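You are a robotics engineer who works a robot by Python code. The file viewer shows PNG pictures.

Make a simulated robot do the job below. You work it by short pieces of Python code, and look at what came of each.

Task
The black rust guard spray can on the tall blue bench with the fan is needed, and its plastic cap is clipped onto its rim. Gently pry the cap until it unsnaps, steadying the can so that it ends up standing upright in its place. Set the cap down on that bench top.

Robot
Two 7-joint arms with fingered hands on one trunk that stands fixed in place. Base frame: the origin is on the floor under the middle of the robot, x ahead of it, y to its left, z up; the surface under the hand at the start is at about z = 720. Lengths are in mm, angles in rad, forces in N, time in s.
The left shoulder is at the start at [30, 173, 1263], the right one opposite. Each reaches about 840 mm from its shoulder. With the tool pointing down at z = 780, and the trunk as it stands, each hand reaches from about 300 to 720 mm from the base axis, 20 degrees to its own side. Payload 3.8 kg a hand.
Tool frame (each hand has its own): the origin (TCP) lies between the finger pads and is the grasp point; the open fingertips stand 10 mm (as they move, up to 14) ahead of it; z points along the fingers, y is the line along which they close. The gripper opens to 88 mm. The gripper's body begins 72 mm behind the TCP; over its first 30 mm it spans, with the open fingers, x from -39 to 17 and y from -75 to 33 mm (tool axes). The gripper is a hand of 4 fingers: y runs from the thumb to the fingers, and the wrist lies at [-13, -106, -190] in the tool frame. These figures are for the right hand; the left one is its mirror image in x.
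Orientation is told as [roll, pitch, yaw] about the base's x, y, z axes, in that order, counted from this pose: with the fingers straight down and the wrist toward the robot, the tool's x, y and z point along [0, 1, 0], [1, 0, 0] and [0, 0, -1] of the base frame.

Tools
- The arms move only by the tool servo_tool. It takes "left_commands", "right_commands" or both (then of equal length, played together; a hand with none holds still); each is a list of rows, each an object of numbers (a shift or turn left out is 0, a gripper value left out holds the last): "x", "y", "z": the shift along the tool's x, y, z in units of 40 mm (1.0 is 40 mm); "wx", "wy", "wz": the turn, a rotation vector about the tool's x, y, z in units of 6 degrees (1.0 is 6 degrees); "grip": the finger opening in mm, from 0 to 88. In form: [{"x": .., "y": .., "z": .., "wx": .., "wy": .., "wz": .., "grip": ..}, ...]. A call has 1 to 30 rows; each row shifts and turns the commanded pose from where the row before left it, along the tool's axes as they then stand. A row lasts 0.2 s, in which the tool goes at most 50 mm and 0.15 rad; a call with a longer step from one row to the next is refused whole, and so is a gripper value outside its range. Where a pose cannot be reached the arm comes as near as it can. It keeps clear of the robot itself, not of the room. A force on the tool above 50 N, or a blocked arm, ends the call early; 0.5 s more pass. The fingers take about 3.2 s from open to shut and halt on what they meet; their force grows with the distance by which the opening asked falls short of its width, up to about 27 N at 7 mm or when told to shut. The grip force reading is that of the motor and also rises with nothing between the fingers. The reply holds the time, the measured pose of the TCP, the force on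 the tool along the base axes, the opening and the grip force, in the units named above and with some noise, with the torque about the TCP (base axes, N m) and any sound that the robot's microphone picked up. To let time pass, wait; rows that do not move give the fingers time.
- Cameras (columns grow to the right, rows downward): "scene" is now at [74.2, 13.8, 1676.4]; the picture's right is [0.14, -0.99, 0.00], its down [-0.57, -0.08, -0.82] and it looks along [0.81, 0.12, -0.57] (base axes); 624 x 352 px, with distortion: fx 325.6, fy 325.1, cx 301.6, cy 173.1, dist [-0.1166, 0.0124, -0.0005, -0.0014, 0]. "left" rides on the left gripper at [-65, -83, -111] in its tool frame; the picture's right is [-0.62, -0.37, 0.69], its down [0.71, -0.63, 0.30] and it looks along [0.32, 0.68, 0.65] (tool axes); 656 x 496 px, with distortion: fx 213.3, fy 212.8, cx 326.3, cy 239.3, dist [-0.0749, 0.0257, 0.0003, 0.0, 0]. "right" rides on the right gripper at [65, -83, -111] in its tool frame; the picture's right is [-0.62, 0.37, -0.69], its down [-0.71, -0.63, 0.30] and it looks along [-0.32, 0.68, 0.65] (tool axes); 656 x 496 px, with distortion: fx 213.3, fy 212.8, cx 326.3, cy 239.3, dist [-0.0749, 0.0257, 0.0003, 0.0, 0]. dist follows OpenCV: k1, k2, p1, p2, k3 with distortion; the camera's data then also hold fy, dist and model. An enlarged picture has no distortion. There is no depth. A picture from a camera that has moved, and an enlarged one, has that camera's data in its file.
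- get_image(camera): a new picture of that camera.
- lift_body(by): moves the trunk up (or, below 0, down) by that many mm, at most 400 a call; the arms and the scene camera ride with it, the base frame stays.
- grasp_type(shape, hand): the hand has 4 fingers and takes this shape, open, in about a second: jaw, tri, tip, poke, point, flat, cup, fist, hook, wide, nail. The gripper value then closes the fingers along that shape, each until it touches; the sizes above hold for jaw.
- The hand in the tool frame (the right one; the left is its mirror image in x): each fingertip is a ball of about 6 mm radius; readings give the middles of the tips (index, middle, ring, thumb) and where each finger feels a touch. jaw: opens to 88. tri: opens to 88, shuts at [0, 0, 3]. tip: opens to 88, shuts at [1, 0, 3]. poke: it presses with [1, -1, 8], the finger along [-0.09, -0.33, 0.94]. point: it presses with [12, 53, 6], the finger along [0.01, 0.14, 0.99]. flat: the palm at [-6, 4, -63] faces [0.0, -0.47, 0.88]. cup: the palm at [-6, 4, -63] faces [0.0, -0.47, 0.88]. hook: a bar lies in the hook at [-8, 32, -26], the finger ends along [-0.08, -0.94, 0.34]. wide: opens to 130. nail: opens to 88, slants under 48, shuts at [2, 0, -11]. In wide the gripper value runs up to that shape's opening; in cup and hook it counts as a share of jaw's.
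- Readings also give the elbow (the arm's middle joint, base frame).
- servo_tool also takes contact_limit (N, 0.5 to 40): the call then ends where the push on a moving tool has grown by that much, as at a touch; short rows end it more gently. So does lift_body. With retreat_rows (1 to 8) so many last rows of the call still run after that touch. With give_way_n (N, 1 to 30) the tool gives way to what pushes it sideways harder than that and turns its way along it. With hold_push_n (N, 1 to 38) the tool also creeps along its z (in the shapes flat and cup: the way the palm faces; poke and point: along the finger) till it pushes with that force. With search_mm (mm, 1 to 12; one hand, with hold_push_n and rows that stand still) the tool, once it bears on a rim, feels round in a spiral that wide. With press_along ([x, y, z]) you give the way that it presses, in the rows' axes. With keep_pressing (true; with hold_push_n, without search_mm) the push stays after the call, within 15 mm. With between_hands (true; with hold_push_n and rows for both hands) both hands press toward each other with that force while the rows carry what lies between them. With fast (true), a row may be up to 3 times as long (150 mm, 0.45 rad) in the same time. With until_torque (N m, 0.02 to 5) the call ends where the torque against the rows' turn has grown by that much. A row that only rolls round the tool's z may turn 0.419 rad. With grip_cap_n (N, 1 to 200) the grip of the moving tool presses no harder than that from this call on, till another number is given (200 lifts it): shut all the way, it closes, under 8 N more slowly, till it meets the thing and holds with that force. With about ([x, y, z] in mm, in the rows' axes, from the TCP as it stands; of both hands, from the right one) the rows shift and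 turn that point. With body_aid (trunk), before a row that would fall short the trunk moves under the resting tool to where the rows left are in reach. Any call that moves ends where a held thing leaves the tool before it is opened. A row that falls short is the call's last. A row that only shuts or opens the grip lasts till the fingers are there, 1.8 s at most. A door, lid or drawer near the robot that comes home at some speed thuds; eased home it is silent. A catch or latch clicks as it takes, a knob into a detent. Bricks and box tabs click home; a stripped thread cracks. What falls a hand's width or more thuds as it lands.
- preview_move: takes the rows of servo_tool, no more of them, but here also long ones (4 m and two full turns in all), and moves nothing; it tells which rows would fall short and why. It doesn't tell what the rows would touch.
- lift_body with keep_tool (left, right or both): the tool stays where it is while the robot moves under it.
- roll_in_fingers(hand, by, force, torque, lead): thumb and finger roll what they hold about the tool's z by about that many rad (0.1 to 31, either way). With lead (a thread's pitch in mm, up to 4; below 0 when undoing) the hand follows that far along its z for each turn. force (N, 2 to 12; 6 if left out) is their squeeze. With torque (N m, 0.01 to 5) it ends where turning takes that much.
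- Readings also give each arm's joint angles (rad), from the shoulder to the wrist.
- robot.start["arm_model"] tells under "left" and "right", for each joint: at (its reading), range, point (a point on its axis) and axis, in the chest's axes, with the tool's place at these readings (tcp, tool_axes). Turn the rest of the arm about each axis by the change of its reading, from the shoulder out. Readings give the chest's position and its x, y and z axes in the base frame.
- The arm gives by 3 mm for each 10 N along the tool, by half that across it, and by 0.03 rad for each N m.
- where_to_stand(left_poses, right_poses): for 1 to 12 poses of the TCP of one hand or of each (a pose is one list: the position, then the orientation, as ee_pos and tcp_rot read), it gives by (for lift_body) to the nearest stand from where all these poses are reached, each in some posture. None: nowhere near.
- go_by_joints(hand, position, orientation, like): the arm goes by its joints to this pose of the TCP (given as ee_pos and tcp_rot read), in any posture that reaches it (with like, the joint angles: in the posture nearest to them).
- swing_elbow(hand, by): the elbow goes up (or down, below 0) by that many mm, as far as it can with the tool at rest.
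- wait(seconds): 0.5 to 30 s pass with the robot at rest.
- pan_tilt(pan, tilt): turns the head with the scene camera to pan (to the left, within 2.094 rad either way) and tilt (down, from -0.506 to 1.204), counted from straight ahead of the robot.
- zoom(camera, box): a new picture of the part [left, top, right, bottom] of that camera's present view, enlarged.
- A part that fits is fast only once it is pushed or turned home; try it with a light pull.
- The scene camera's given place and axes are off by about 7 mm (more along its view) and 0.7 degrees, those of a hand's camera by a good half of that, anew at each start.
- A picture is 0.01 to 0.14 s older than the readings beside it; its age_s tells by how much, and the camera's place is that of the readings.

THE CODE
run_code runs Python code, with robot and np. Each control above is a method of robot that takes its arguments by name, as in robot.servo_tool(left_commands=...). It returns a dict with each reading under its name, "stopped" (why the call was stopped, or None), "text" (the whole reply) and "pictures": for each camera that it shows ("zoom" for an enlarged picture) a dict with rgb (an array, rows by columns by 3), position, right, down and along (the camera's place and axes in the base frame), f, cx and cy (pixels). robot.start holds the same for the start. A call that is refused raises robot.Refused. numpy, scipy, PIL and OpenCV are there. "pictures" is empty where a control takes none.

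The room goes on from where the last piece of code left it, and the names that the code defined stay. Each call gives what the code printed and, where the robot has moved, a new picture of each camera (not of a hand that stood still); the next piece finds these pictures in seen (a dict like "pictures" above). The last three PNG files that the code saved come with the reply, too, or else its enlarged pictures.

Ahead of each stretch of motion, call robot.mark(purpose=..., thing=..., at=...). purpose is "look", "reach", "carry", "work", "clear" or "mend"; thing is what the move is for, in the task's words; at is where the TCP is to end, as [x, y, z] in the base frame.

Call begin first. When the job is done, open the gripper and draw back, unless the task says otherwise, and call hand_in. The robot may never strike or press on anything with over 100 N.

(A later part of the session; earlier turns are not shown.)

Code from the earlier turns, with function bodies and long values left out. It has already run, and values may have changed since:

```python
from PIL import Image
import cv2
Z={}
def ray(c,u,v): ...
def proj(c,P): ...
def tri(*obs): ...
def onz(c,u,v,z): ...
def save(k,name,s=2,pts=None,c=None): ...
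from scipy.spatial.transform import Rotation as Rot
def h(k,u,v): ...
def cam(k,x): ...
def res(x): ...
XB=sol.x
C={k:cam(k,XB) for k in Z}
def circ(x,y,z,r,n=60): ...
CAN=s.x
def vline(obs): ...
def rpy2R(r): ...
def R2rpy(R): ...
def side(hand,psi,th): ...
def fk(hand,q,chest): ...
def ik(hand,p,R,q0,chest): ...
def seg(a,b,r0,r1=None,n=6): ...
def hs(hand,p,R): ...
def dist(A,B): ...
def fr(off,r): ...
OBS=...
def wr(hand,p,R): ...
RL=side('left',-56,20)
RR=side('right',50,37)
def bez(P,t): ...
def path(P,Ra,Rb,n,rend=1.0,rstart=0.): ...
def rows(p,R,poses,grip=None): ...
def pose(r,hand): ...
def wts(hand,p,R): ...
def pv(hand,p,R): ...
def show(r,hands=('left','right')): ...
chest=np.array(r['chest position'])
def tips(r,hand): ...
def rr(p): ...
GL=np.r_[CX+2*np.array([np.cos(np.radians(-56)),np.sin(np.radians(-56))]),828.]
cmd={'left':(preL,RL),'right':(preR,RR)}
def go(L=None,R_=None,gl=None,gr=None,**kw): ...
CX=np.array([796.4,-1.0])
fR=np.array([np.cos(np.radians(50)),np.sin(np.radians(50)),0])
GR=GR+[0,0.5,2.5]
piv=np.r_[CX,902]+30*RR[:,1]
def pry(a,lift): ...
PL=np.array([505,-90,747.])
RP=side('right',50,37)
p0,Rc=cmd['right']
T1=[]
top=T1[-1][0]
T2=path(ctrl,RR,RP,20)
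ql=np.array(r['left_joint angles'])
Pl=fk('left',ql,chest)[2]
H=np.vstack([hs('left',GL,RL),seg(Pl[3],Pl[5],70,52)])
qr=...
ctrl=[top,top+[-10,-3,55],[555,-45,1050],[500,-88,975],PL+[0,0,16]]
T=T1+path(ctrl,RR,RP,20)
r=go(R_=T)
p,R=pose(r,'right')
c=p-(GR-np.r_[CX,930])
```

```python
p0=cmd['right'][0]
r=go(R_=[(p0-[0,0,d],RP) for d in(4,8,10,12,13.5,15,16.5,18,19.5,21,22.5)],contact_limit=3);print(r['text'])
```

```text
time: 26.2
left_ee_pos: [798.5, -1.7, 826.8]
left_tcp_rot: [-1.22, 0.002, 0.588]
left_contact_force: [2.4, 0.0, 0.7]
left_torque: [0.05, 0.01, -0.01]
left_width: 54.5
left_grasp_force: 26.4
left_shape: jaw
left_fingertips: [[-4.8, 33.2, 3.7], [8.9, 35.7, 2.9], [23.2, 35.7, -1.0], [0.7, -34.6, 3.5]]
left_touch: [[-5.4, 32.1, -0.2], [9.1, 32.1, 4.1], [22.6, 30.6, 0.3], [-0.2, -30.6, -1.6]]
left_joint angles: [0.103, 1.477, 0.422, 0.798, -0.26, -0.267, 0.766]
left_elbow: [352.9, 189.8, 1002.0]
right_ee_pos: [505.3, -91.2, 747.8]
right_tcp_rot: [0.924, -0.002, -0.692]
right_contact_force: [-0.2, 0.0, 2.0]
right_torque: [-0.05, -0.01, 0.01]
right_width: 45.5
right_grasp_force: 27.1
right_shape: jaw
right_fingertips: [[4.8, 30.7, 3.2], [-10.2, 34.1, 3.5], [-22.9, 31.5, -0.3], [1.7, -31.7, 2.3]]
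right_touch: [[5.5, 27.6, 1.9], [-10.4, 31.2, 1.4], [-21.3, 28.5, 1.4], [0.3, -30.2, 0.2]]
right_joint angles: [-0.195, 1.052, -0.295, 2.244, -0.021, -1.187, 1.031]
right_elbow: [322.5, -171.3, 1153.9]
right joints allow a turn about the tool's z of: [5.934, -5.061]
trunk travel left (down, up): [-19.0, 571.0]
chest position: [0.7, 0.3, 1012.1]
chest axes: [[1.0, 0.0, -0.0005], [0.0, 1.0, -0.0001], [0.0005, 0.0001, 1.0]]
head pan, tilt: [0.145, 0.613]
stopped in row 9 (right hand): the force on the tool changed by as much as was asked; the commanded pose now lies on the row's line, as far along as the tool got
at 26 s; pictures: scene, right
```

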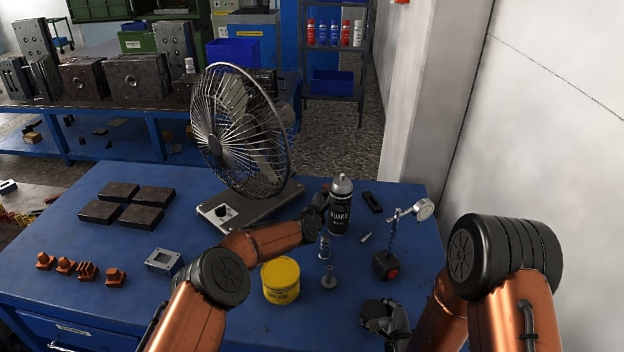

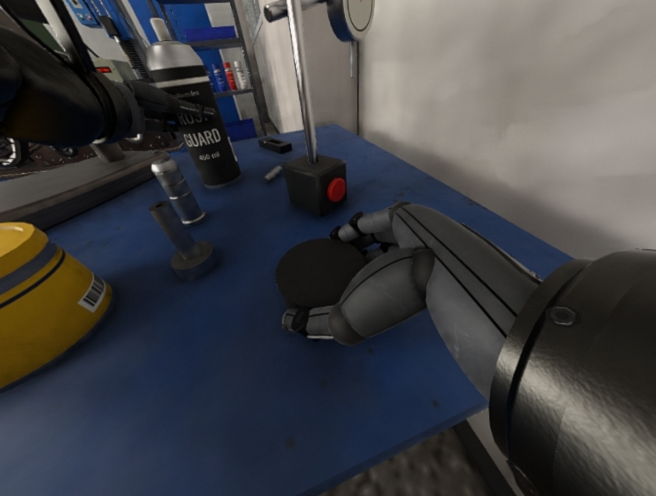

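```python
pR,RRc=cmd['right']
endR=pR+[-35,-50,125];endL=np.array([655,70,890.])
robot.mark(purpose='clear',thing='plastic cap and spray can',at=[float(v) for v in endR])
r=robot.servo_tool(left_commands=[{'grip':88}],right_commands=[{'grip':88}]);show(r)
TL=path([GL,GL-75*RL[:,2],[735,30,865],endL],RL,RL,13);TR=path([pR,pR+[-8,-10,55],endR],RRc,RRc,13)
ql=np.array(r['left_joint angles']);qr=np.array(r['right_joint angles'])
for (a,A),(b,B) in zip(TL,TR):
    ql,el=ik('left',a,A,ql,chest);qr,er=ik('right',b,B,qr,chest)
    Pl=fk('left',ql,chest)[2];Pr=fk('right',qr,chest)[2]
    H=np.vstack([hs('left',a,A),seg(Pl[3],Pl[5],70,52)]);G=np.vstack([hs('right',b,B),seg(Pr[3],Pr[5],70,52)])
    print(a.round(),{k:round(dist(H,o)) for k,o in OBS.items()},round(dist(G,OBS['dial'])),round(dist(H,G)),qr.round(2))
print(robot.preview_move(left_commands=rows(GL,RL,TL),right_commands=rows(pR,RRc,TR))['text'])
```

```text
t 27.6 stopped None chest [0.6, 0.2, 1012.1]
left {'ee_pos': [798.4, -1.6, 827.3], 'tcp_rot': [-1.222, 0.004, 0.588], 'contact_force': [0.9, 0.0, 0.7], 'mean force': [0.31, 0.13, -0.51], 'torque': [0.01, -0.01, 0.01], 'width': 85.9, 'grasp_force': 0.1, 'shape': 'jaw', 'fingertips': [[-4.8, 49.1, 2.2], [9.1, 50.7, 3.3], [23.3, 49.7, -0.2], [-0.6, -51.0, 1.1]], 'joint angles': [0.103, 1.475, 0.424, 0.799, -0.26, -0.269, 0.766], 'elbow': [355.6, 190.5, 1004.4]}
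right {'ee_pos': [505.3, -91.4, 747.5], 'tcp_rot': [0.924, -0.002, -0.694], 'contact_force': [0.2, -0.7, -0.8], 'mean force': [-0.07, 0.19, 0.54], 'torque': [-0.01, 0.01, 0.01], 'width': 81.0, 'grasp_force': 0.0, 'shape': 'jaw', 'fingertips': [[4.5, 47.9, 3.6], [-10.6, 50.4, 2.4], [-23.0, 51.2, -0.4], [1.4, -50.6, 1.5]], 'joint angles': [-0.195, 1.054, -0.293, 2.244, -0.023, -1.189, 1.033], 'elbow': [322.9, -170.5, 1151.2]}
{"left joints allow a turn about the tool's z of": [0.524, -0.698], "right joints allow a turn about the tool's z of": [5.934, -5.061], 'trunk travel left (down, up)': [-19.0, 571.0]}
[794.   4. 831.] {'fan': 60, 'dial': 119, 'piston': 32, 'flange': 69, 'grease': 36, 'can': 8} 50 167 [-0.19  1.04 -0.3   2.25 -0.03 -1.18  1.03]
[787.  13. 835.] {'fan': 55, 'dial': 125, 'piston': 41, 'flange': 75, 'grease': 38, 'can': 12} 52 176 [-0.2   1.02 -0.3   2.26 -0.03 -1.17  1.03]
[779.  21. 840.] {'fan': 49, 'dial': 133, 'piston': 49, 'flange': 82, 'grease': 42, 'can': 14} 55 185 [-0.2   0.99 -0.31  2.29 -0.04 -1.16  1.03]
[770.  29. 846.] {'fan': 42, 'dial': 140, 'piston': 49, 'flange': 89, 'grease': 46, 'can': 17} 59 191 [-0.21  0.95 -0.31  2.31 -0.04 -1.15  1.03]
[759.  35. 851.] {'fan': 37, 'dial': 138, 'piston': 50, 'flange': 93, 'grease': 50, 'can': 21} 65 193 [-0.21  0.91 -0.32  2.33 -0.05 -1.14  1.03]
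[748.  39. 856.] {'fan': 36, 'dial': 134, 'piston': 50, 'flange': 97, 'grease': 53, 'can': 26} 73 194 [-0.22  0.87 -0.33  2.36 -0.06 -1.12  1.02]
[736.  42. 862.] {'fan': 39, 'dial': 129, 'piston': 52, 'flange': 101, 'grease': 57, 'can': 31} 81 194 [-0.22  0.82 -0.34  2.39 -0.07 -1.1   1.02]
[722.  46. 867.] {'fan': 39, 'dial': 126, 'piston': 56, 'flange': 105, 'grease': 61, 'can': 38} 91 196 [-0.23  0.76 -0.35  2.42 -0.09 -1.08  1.01]
[707.  50. 873.] {'fan': 39, 'dial': 124, 'piston': 62, 'flange': 100, 'grease': 66, 'can': 49} 101 199 [-0.23  0.71 -0.36  2.44 -0.1  -1.05  1.01]
[692.  54. 878.] {'fan': 39, 'dial': 125, 'piston': 71, 'flange': 95, 'grease': 71, 'can': 61} 109 203 [-0.23  0.66 -0.37  2.47 -0.12 -1.03  1.01]
[677.  60. 883.] {'fan': 42, 'dial': 128, 'piston': 77, 'flange': 93, 'grease': 76, 'can': 74} 114 209 [-0.23  0.61 -0.38  2.49 -0.14 -1.    1.  ]
[665.  65. 887.] {'fan': 48, 'dial': 133, 'piston': 80, 'flange': 94, 'grease': 79, 'can': 87} 118 213 [-0.23  0.57 -0.39  2.5  -0.15 -0.98  1.  ]
[655.  70. 890.] {'fan': 53, 'dial': 139, 'piston': 84, 'flange': 95, 'grease': 81, 'can': 97} 121 217 [-0.23  0.55 -0.4   2.51 -0.16 -0.96  0.99]
every row is in reach
left fingertips at the last pose, as now bent (base frame): [[698.0, 95.0, 894.0], [697.0, 99.0, 881.0], [693.0, 105.0, 869.0], [614.0, 42.0, 890.0]]
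right fingertips at the last pose, as now bent (base frame): [[510.0, -167.0, 874.0], [506.0, -175.0, 862.0], [500.0, -184.0, 854.0], [431.0, -107.0, 871.0]]
at 28 s; pictures: scene, right, left
```

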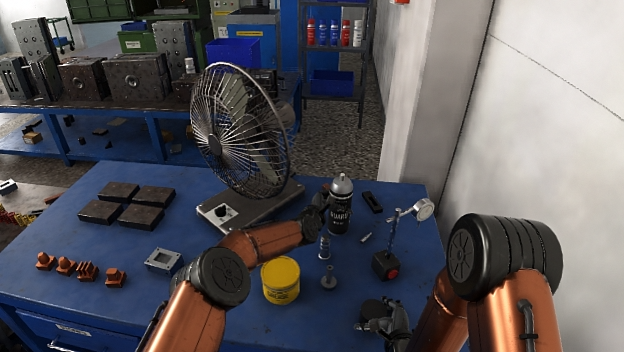

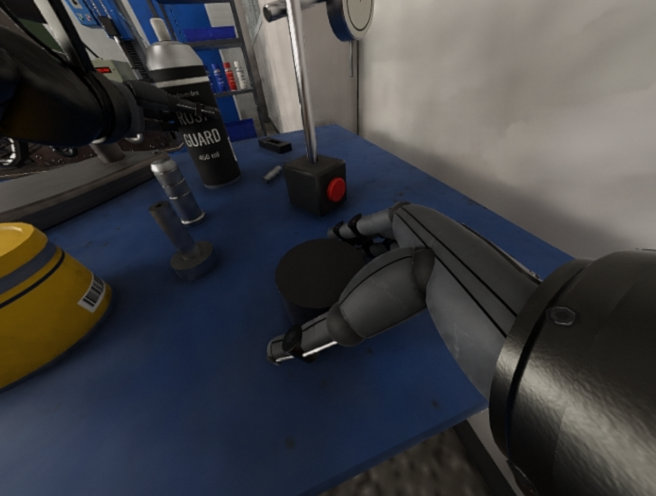

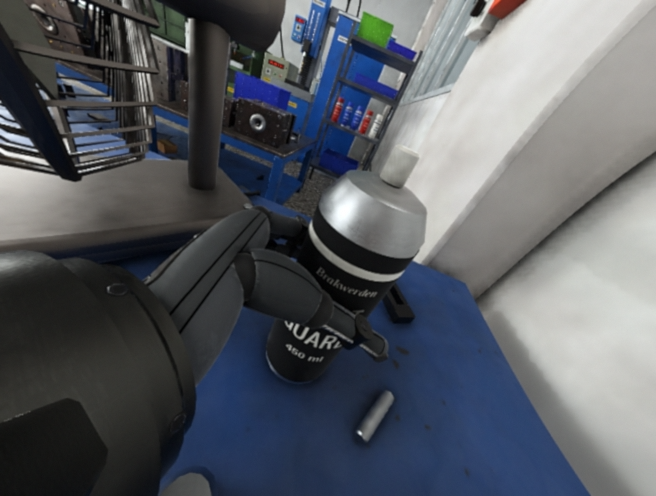

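```python
endR=pR+[-15,-50,140];endL=np.array([635,80,895.])
TL=path([GL,GL-85*RL[:,2],[735,28,865],endL],RL,RL,13);TR=path([pR,pR+[-8,-8,75],endR],RRc,RRc,13)
robot.mark(purpose='clear',thing='plastic cap and spray can',at=[float(v) for v in endR])
r=go(L=TL,R_=TR);show(r)
Z['s11']=robot.zoom(camera='scene',box=[230,150,460,352])['pictures']['zoom'];C['s11']=cam('s11',XB)
save('s11','a.png',pts=[circ(CAN[0],CAN[1],719.3,32.2),circ(CAN[0],CAN[1],879.3,32.8)],c=C['s11'])
im=robot.get_image(camera='scene')['pictures']['scene']['rgb']
Image.fromarray(cv2.resize(np.vstack([Z['S2']['rgb'],im]),None,fx=1.6,fy=1.6)).save('b.png')
```

```text
t 31.9 stopped None chest [0.6, 0.2, 1012.1]
left {'ee_pos': [633.6, 81.2, 896.8], 'tcp_rot': [-1.222, 0.002, 0.59], 'contact_force': [0.1, -0.1, -0.4], 'torque': [0.02, 0.02, 0.02], 'width': 85.8, 'grasp_force': 0.0, 'shape': 'jaw', 'fingertips': [[-4.8, 49.1, 2.2], [9.1, 50.7, 3.3], [23.3, 49.7, -0.2], [-0.6, -51.0, 1.1]], 'joint angles': [0.393, 0.867, 0.435, 1.895, -0.22, -0.714, 0.752], 'elbow': [281.8, 319.0, 1154.4]}
right {'ee_pos': [489.6, -140.1, 887.6], 'tcp_rot': [0.924, -0.002, -0.694], 'contact_force': [0.5, 0.8, 0.7], 'torque': [0.02, -0.03, -0.02], 'width': 80.9, 'grasp_force': 0.0, 'shape': 'jaw', 'fingertips': [[4.5, 47.9, 3.6], [-10.6, 50.4, 2.4], [-23.0, 51.2, -0.4], [0.2, -50.9, 1.3]], 'joint angles': [-0.23, 0.499, -0.361, 2.452, -0.127, -0.857, 0.969], 'elbow': [212.3, -234.5, 1271.4]}
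{"left joints allow a turn about the tool's z of": [5.934, -3.316], "right joints allow a turn about the tool's z of": [3.84, -5.934], 'trunk travel left (down, up)': [-19.0, 571.0]}
at 33 s; pictures: scene, right, left, a.png, b.png
```

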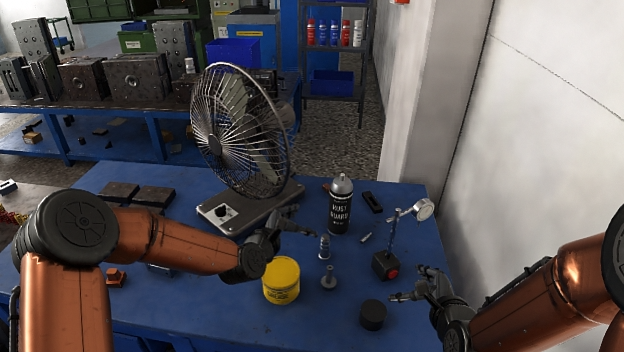

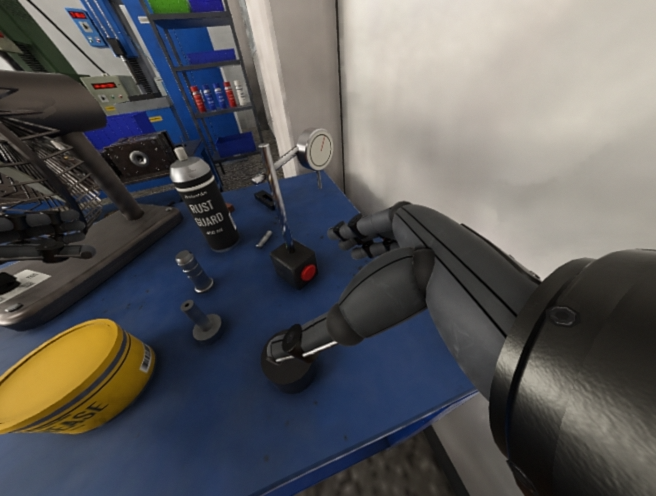

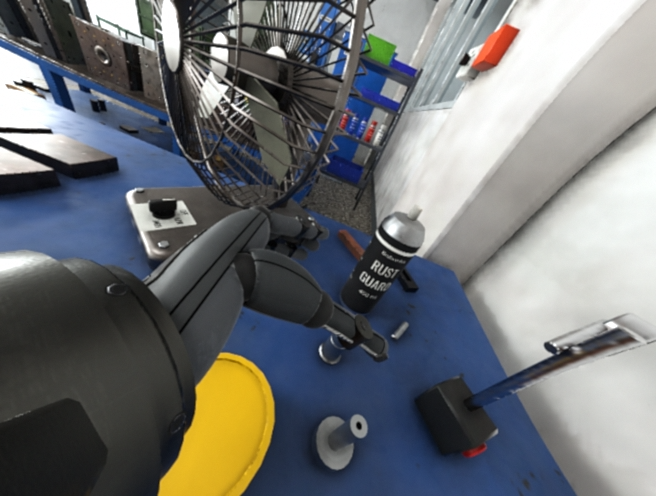

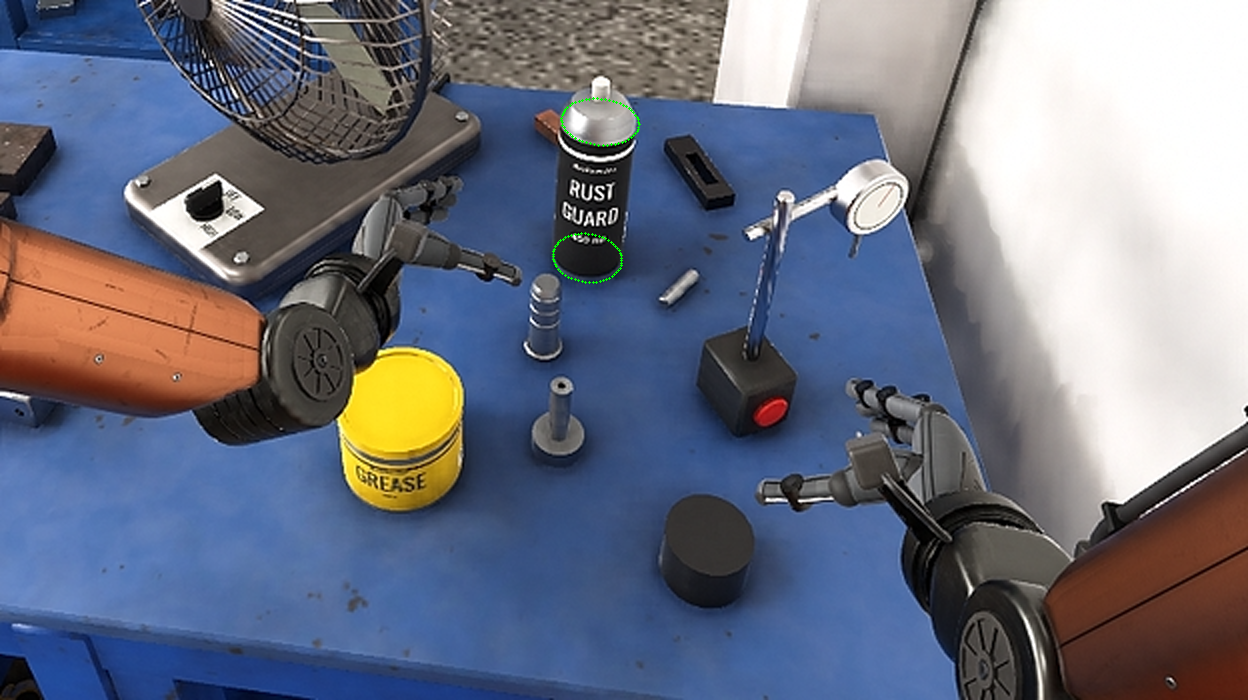

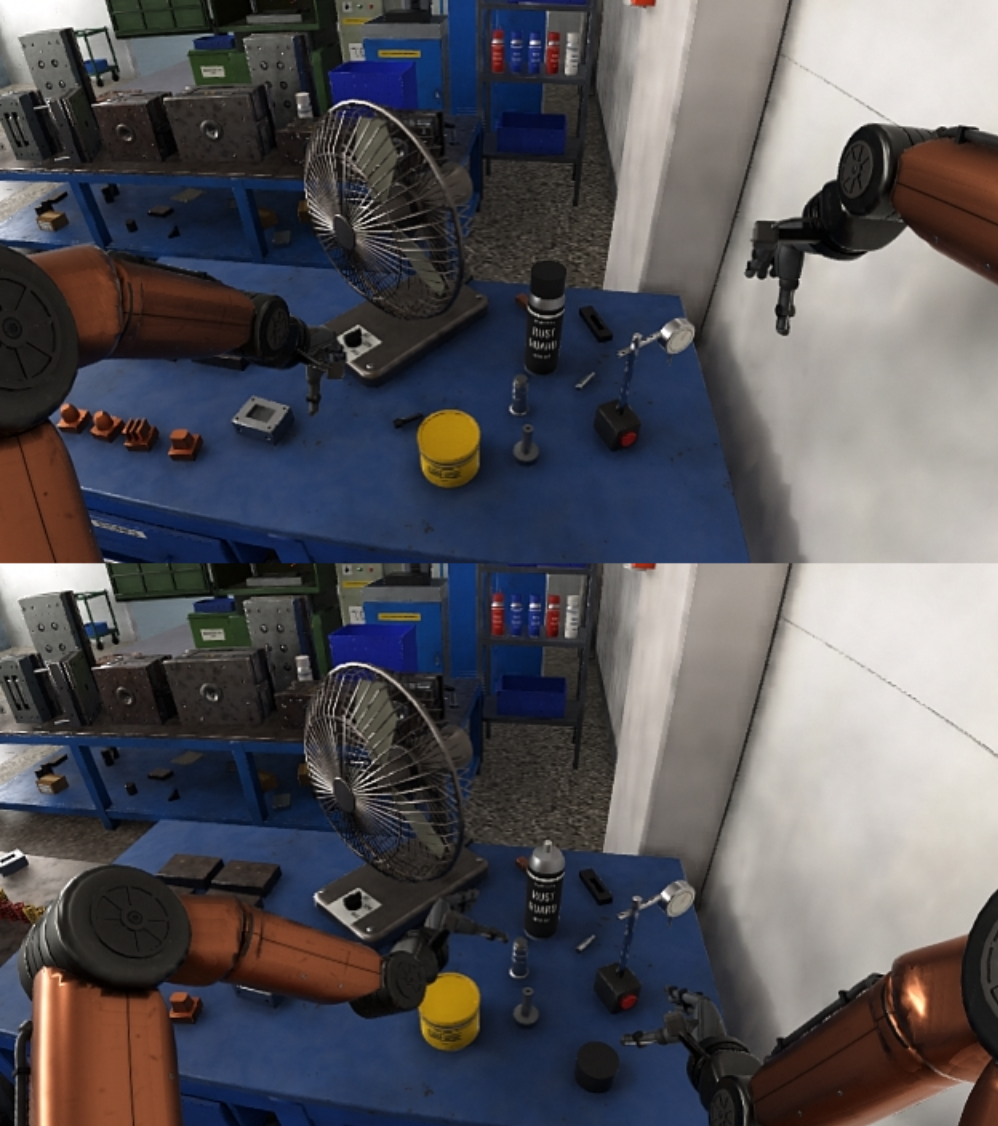

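Request:
hand_in()

```text
Handed in.
```

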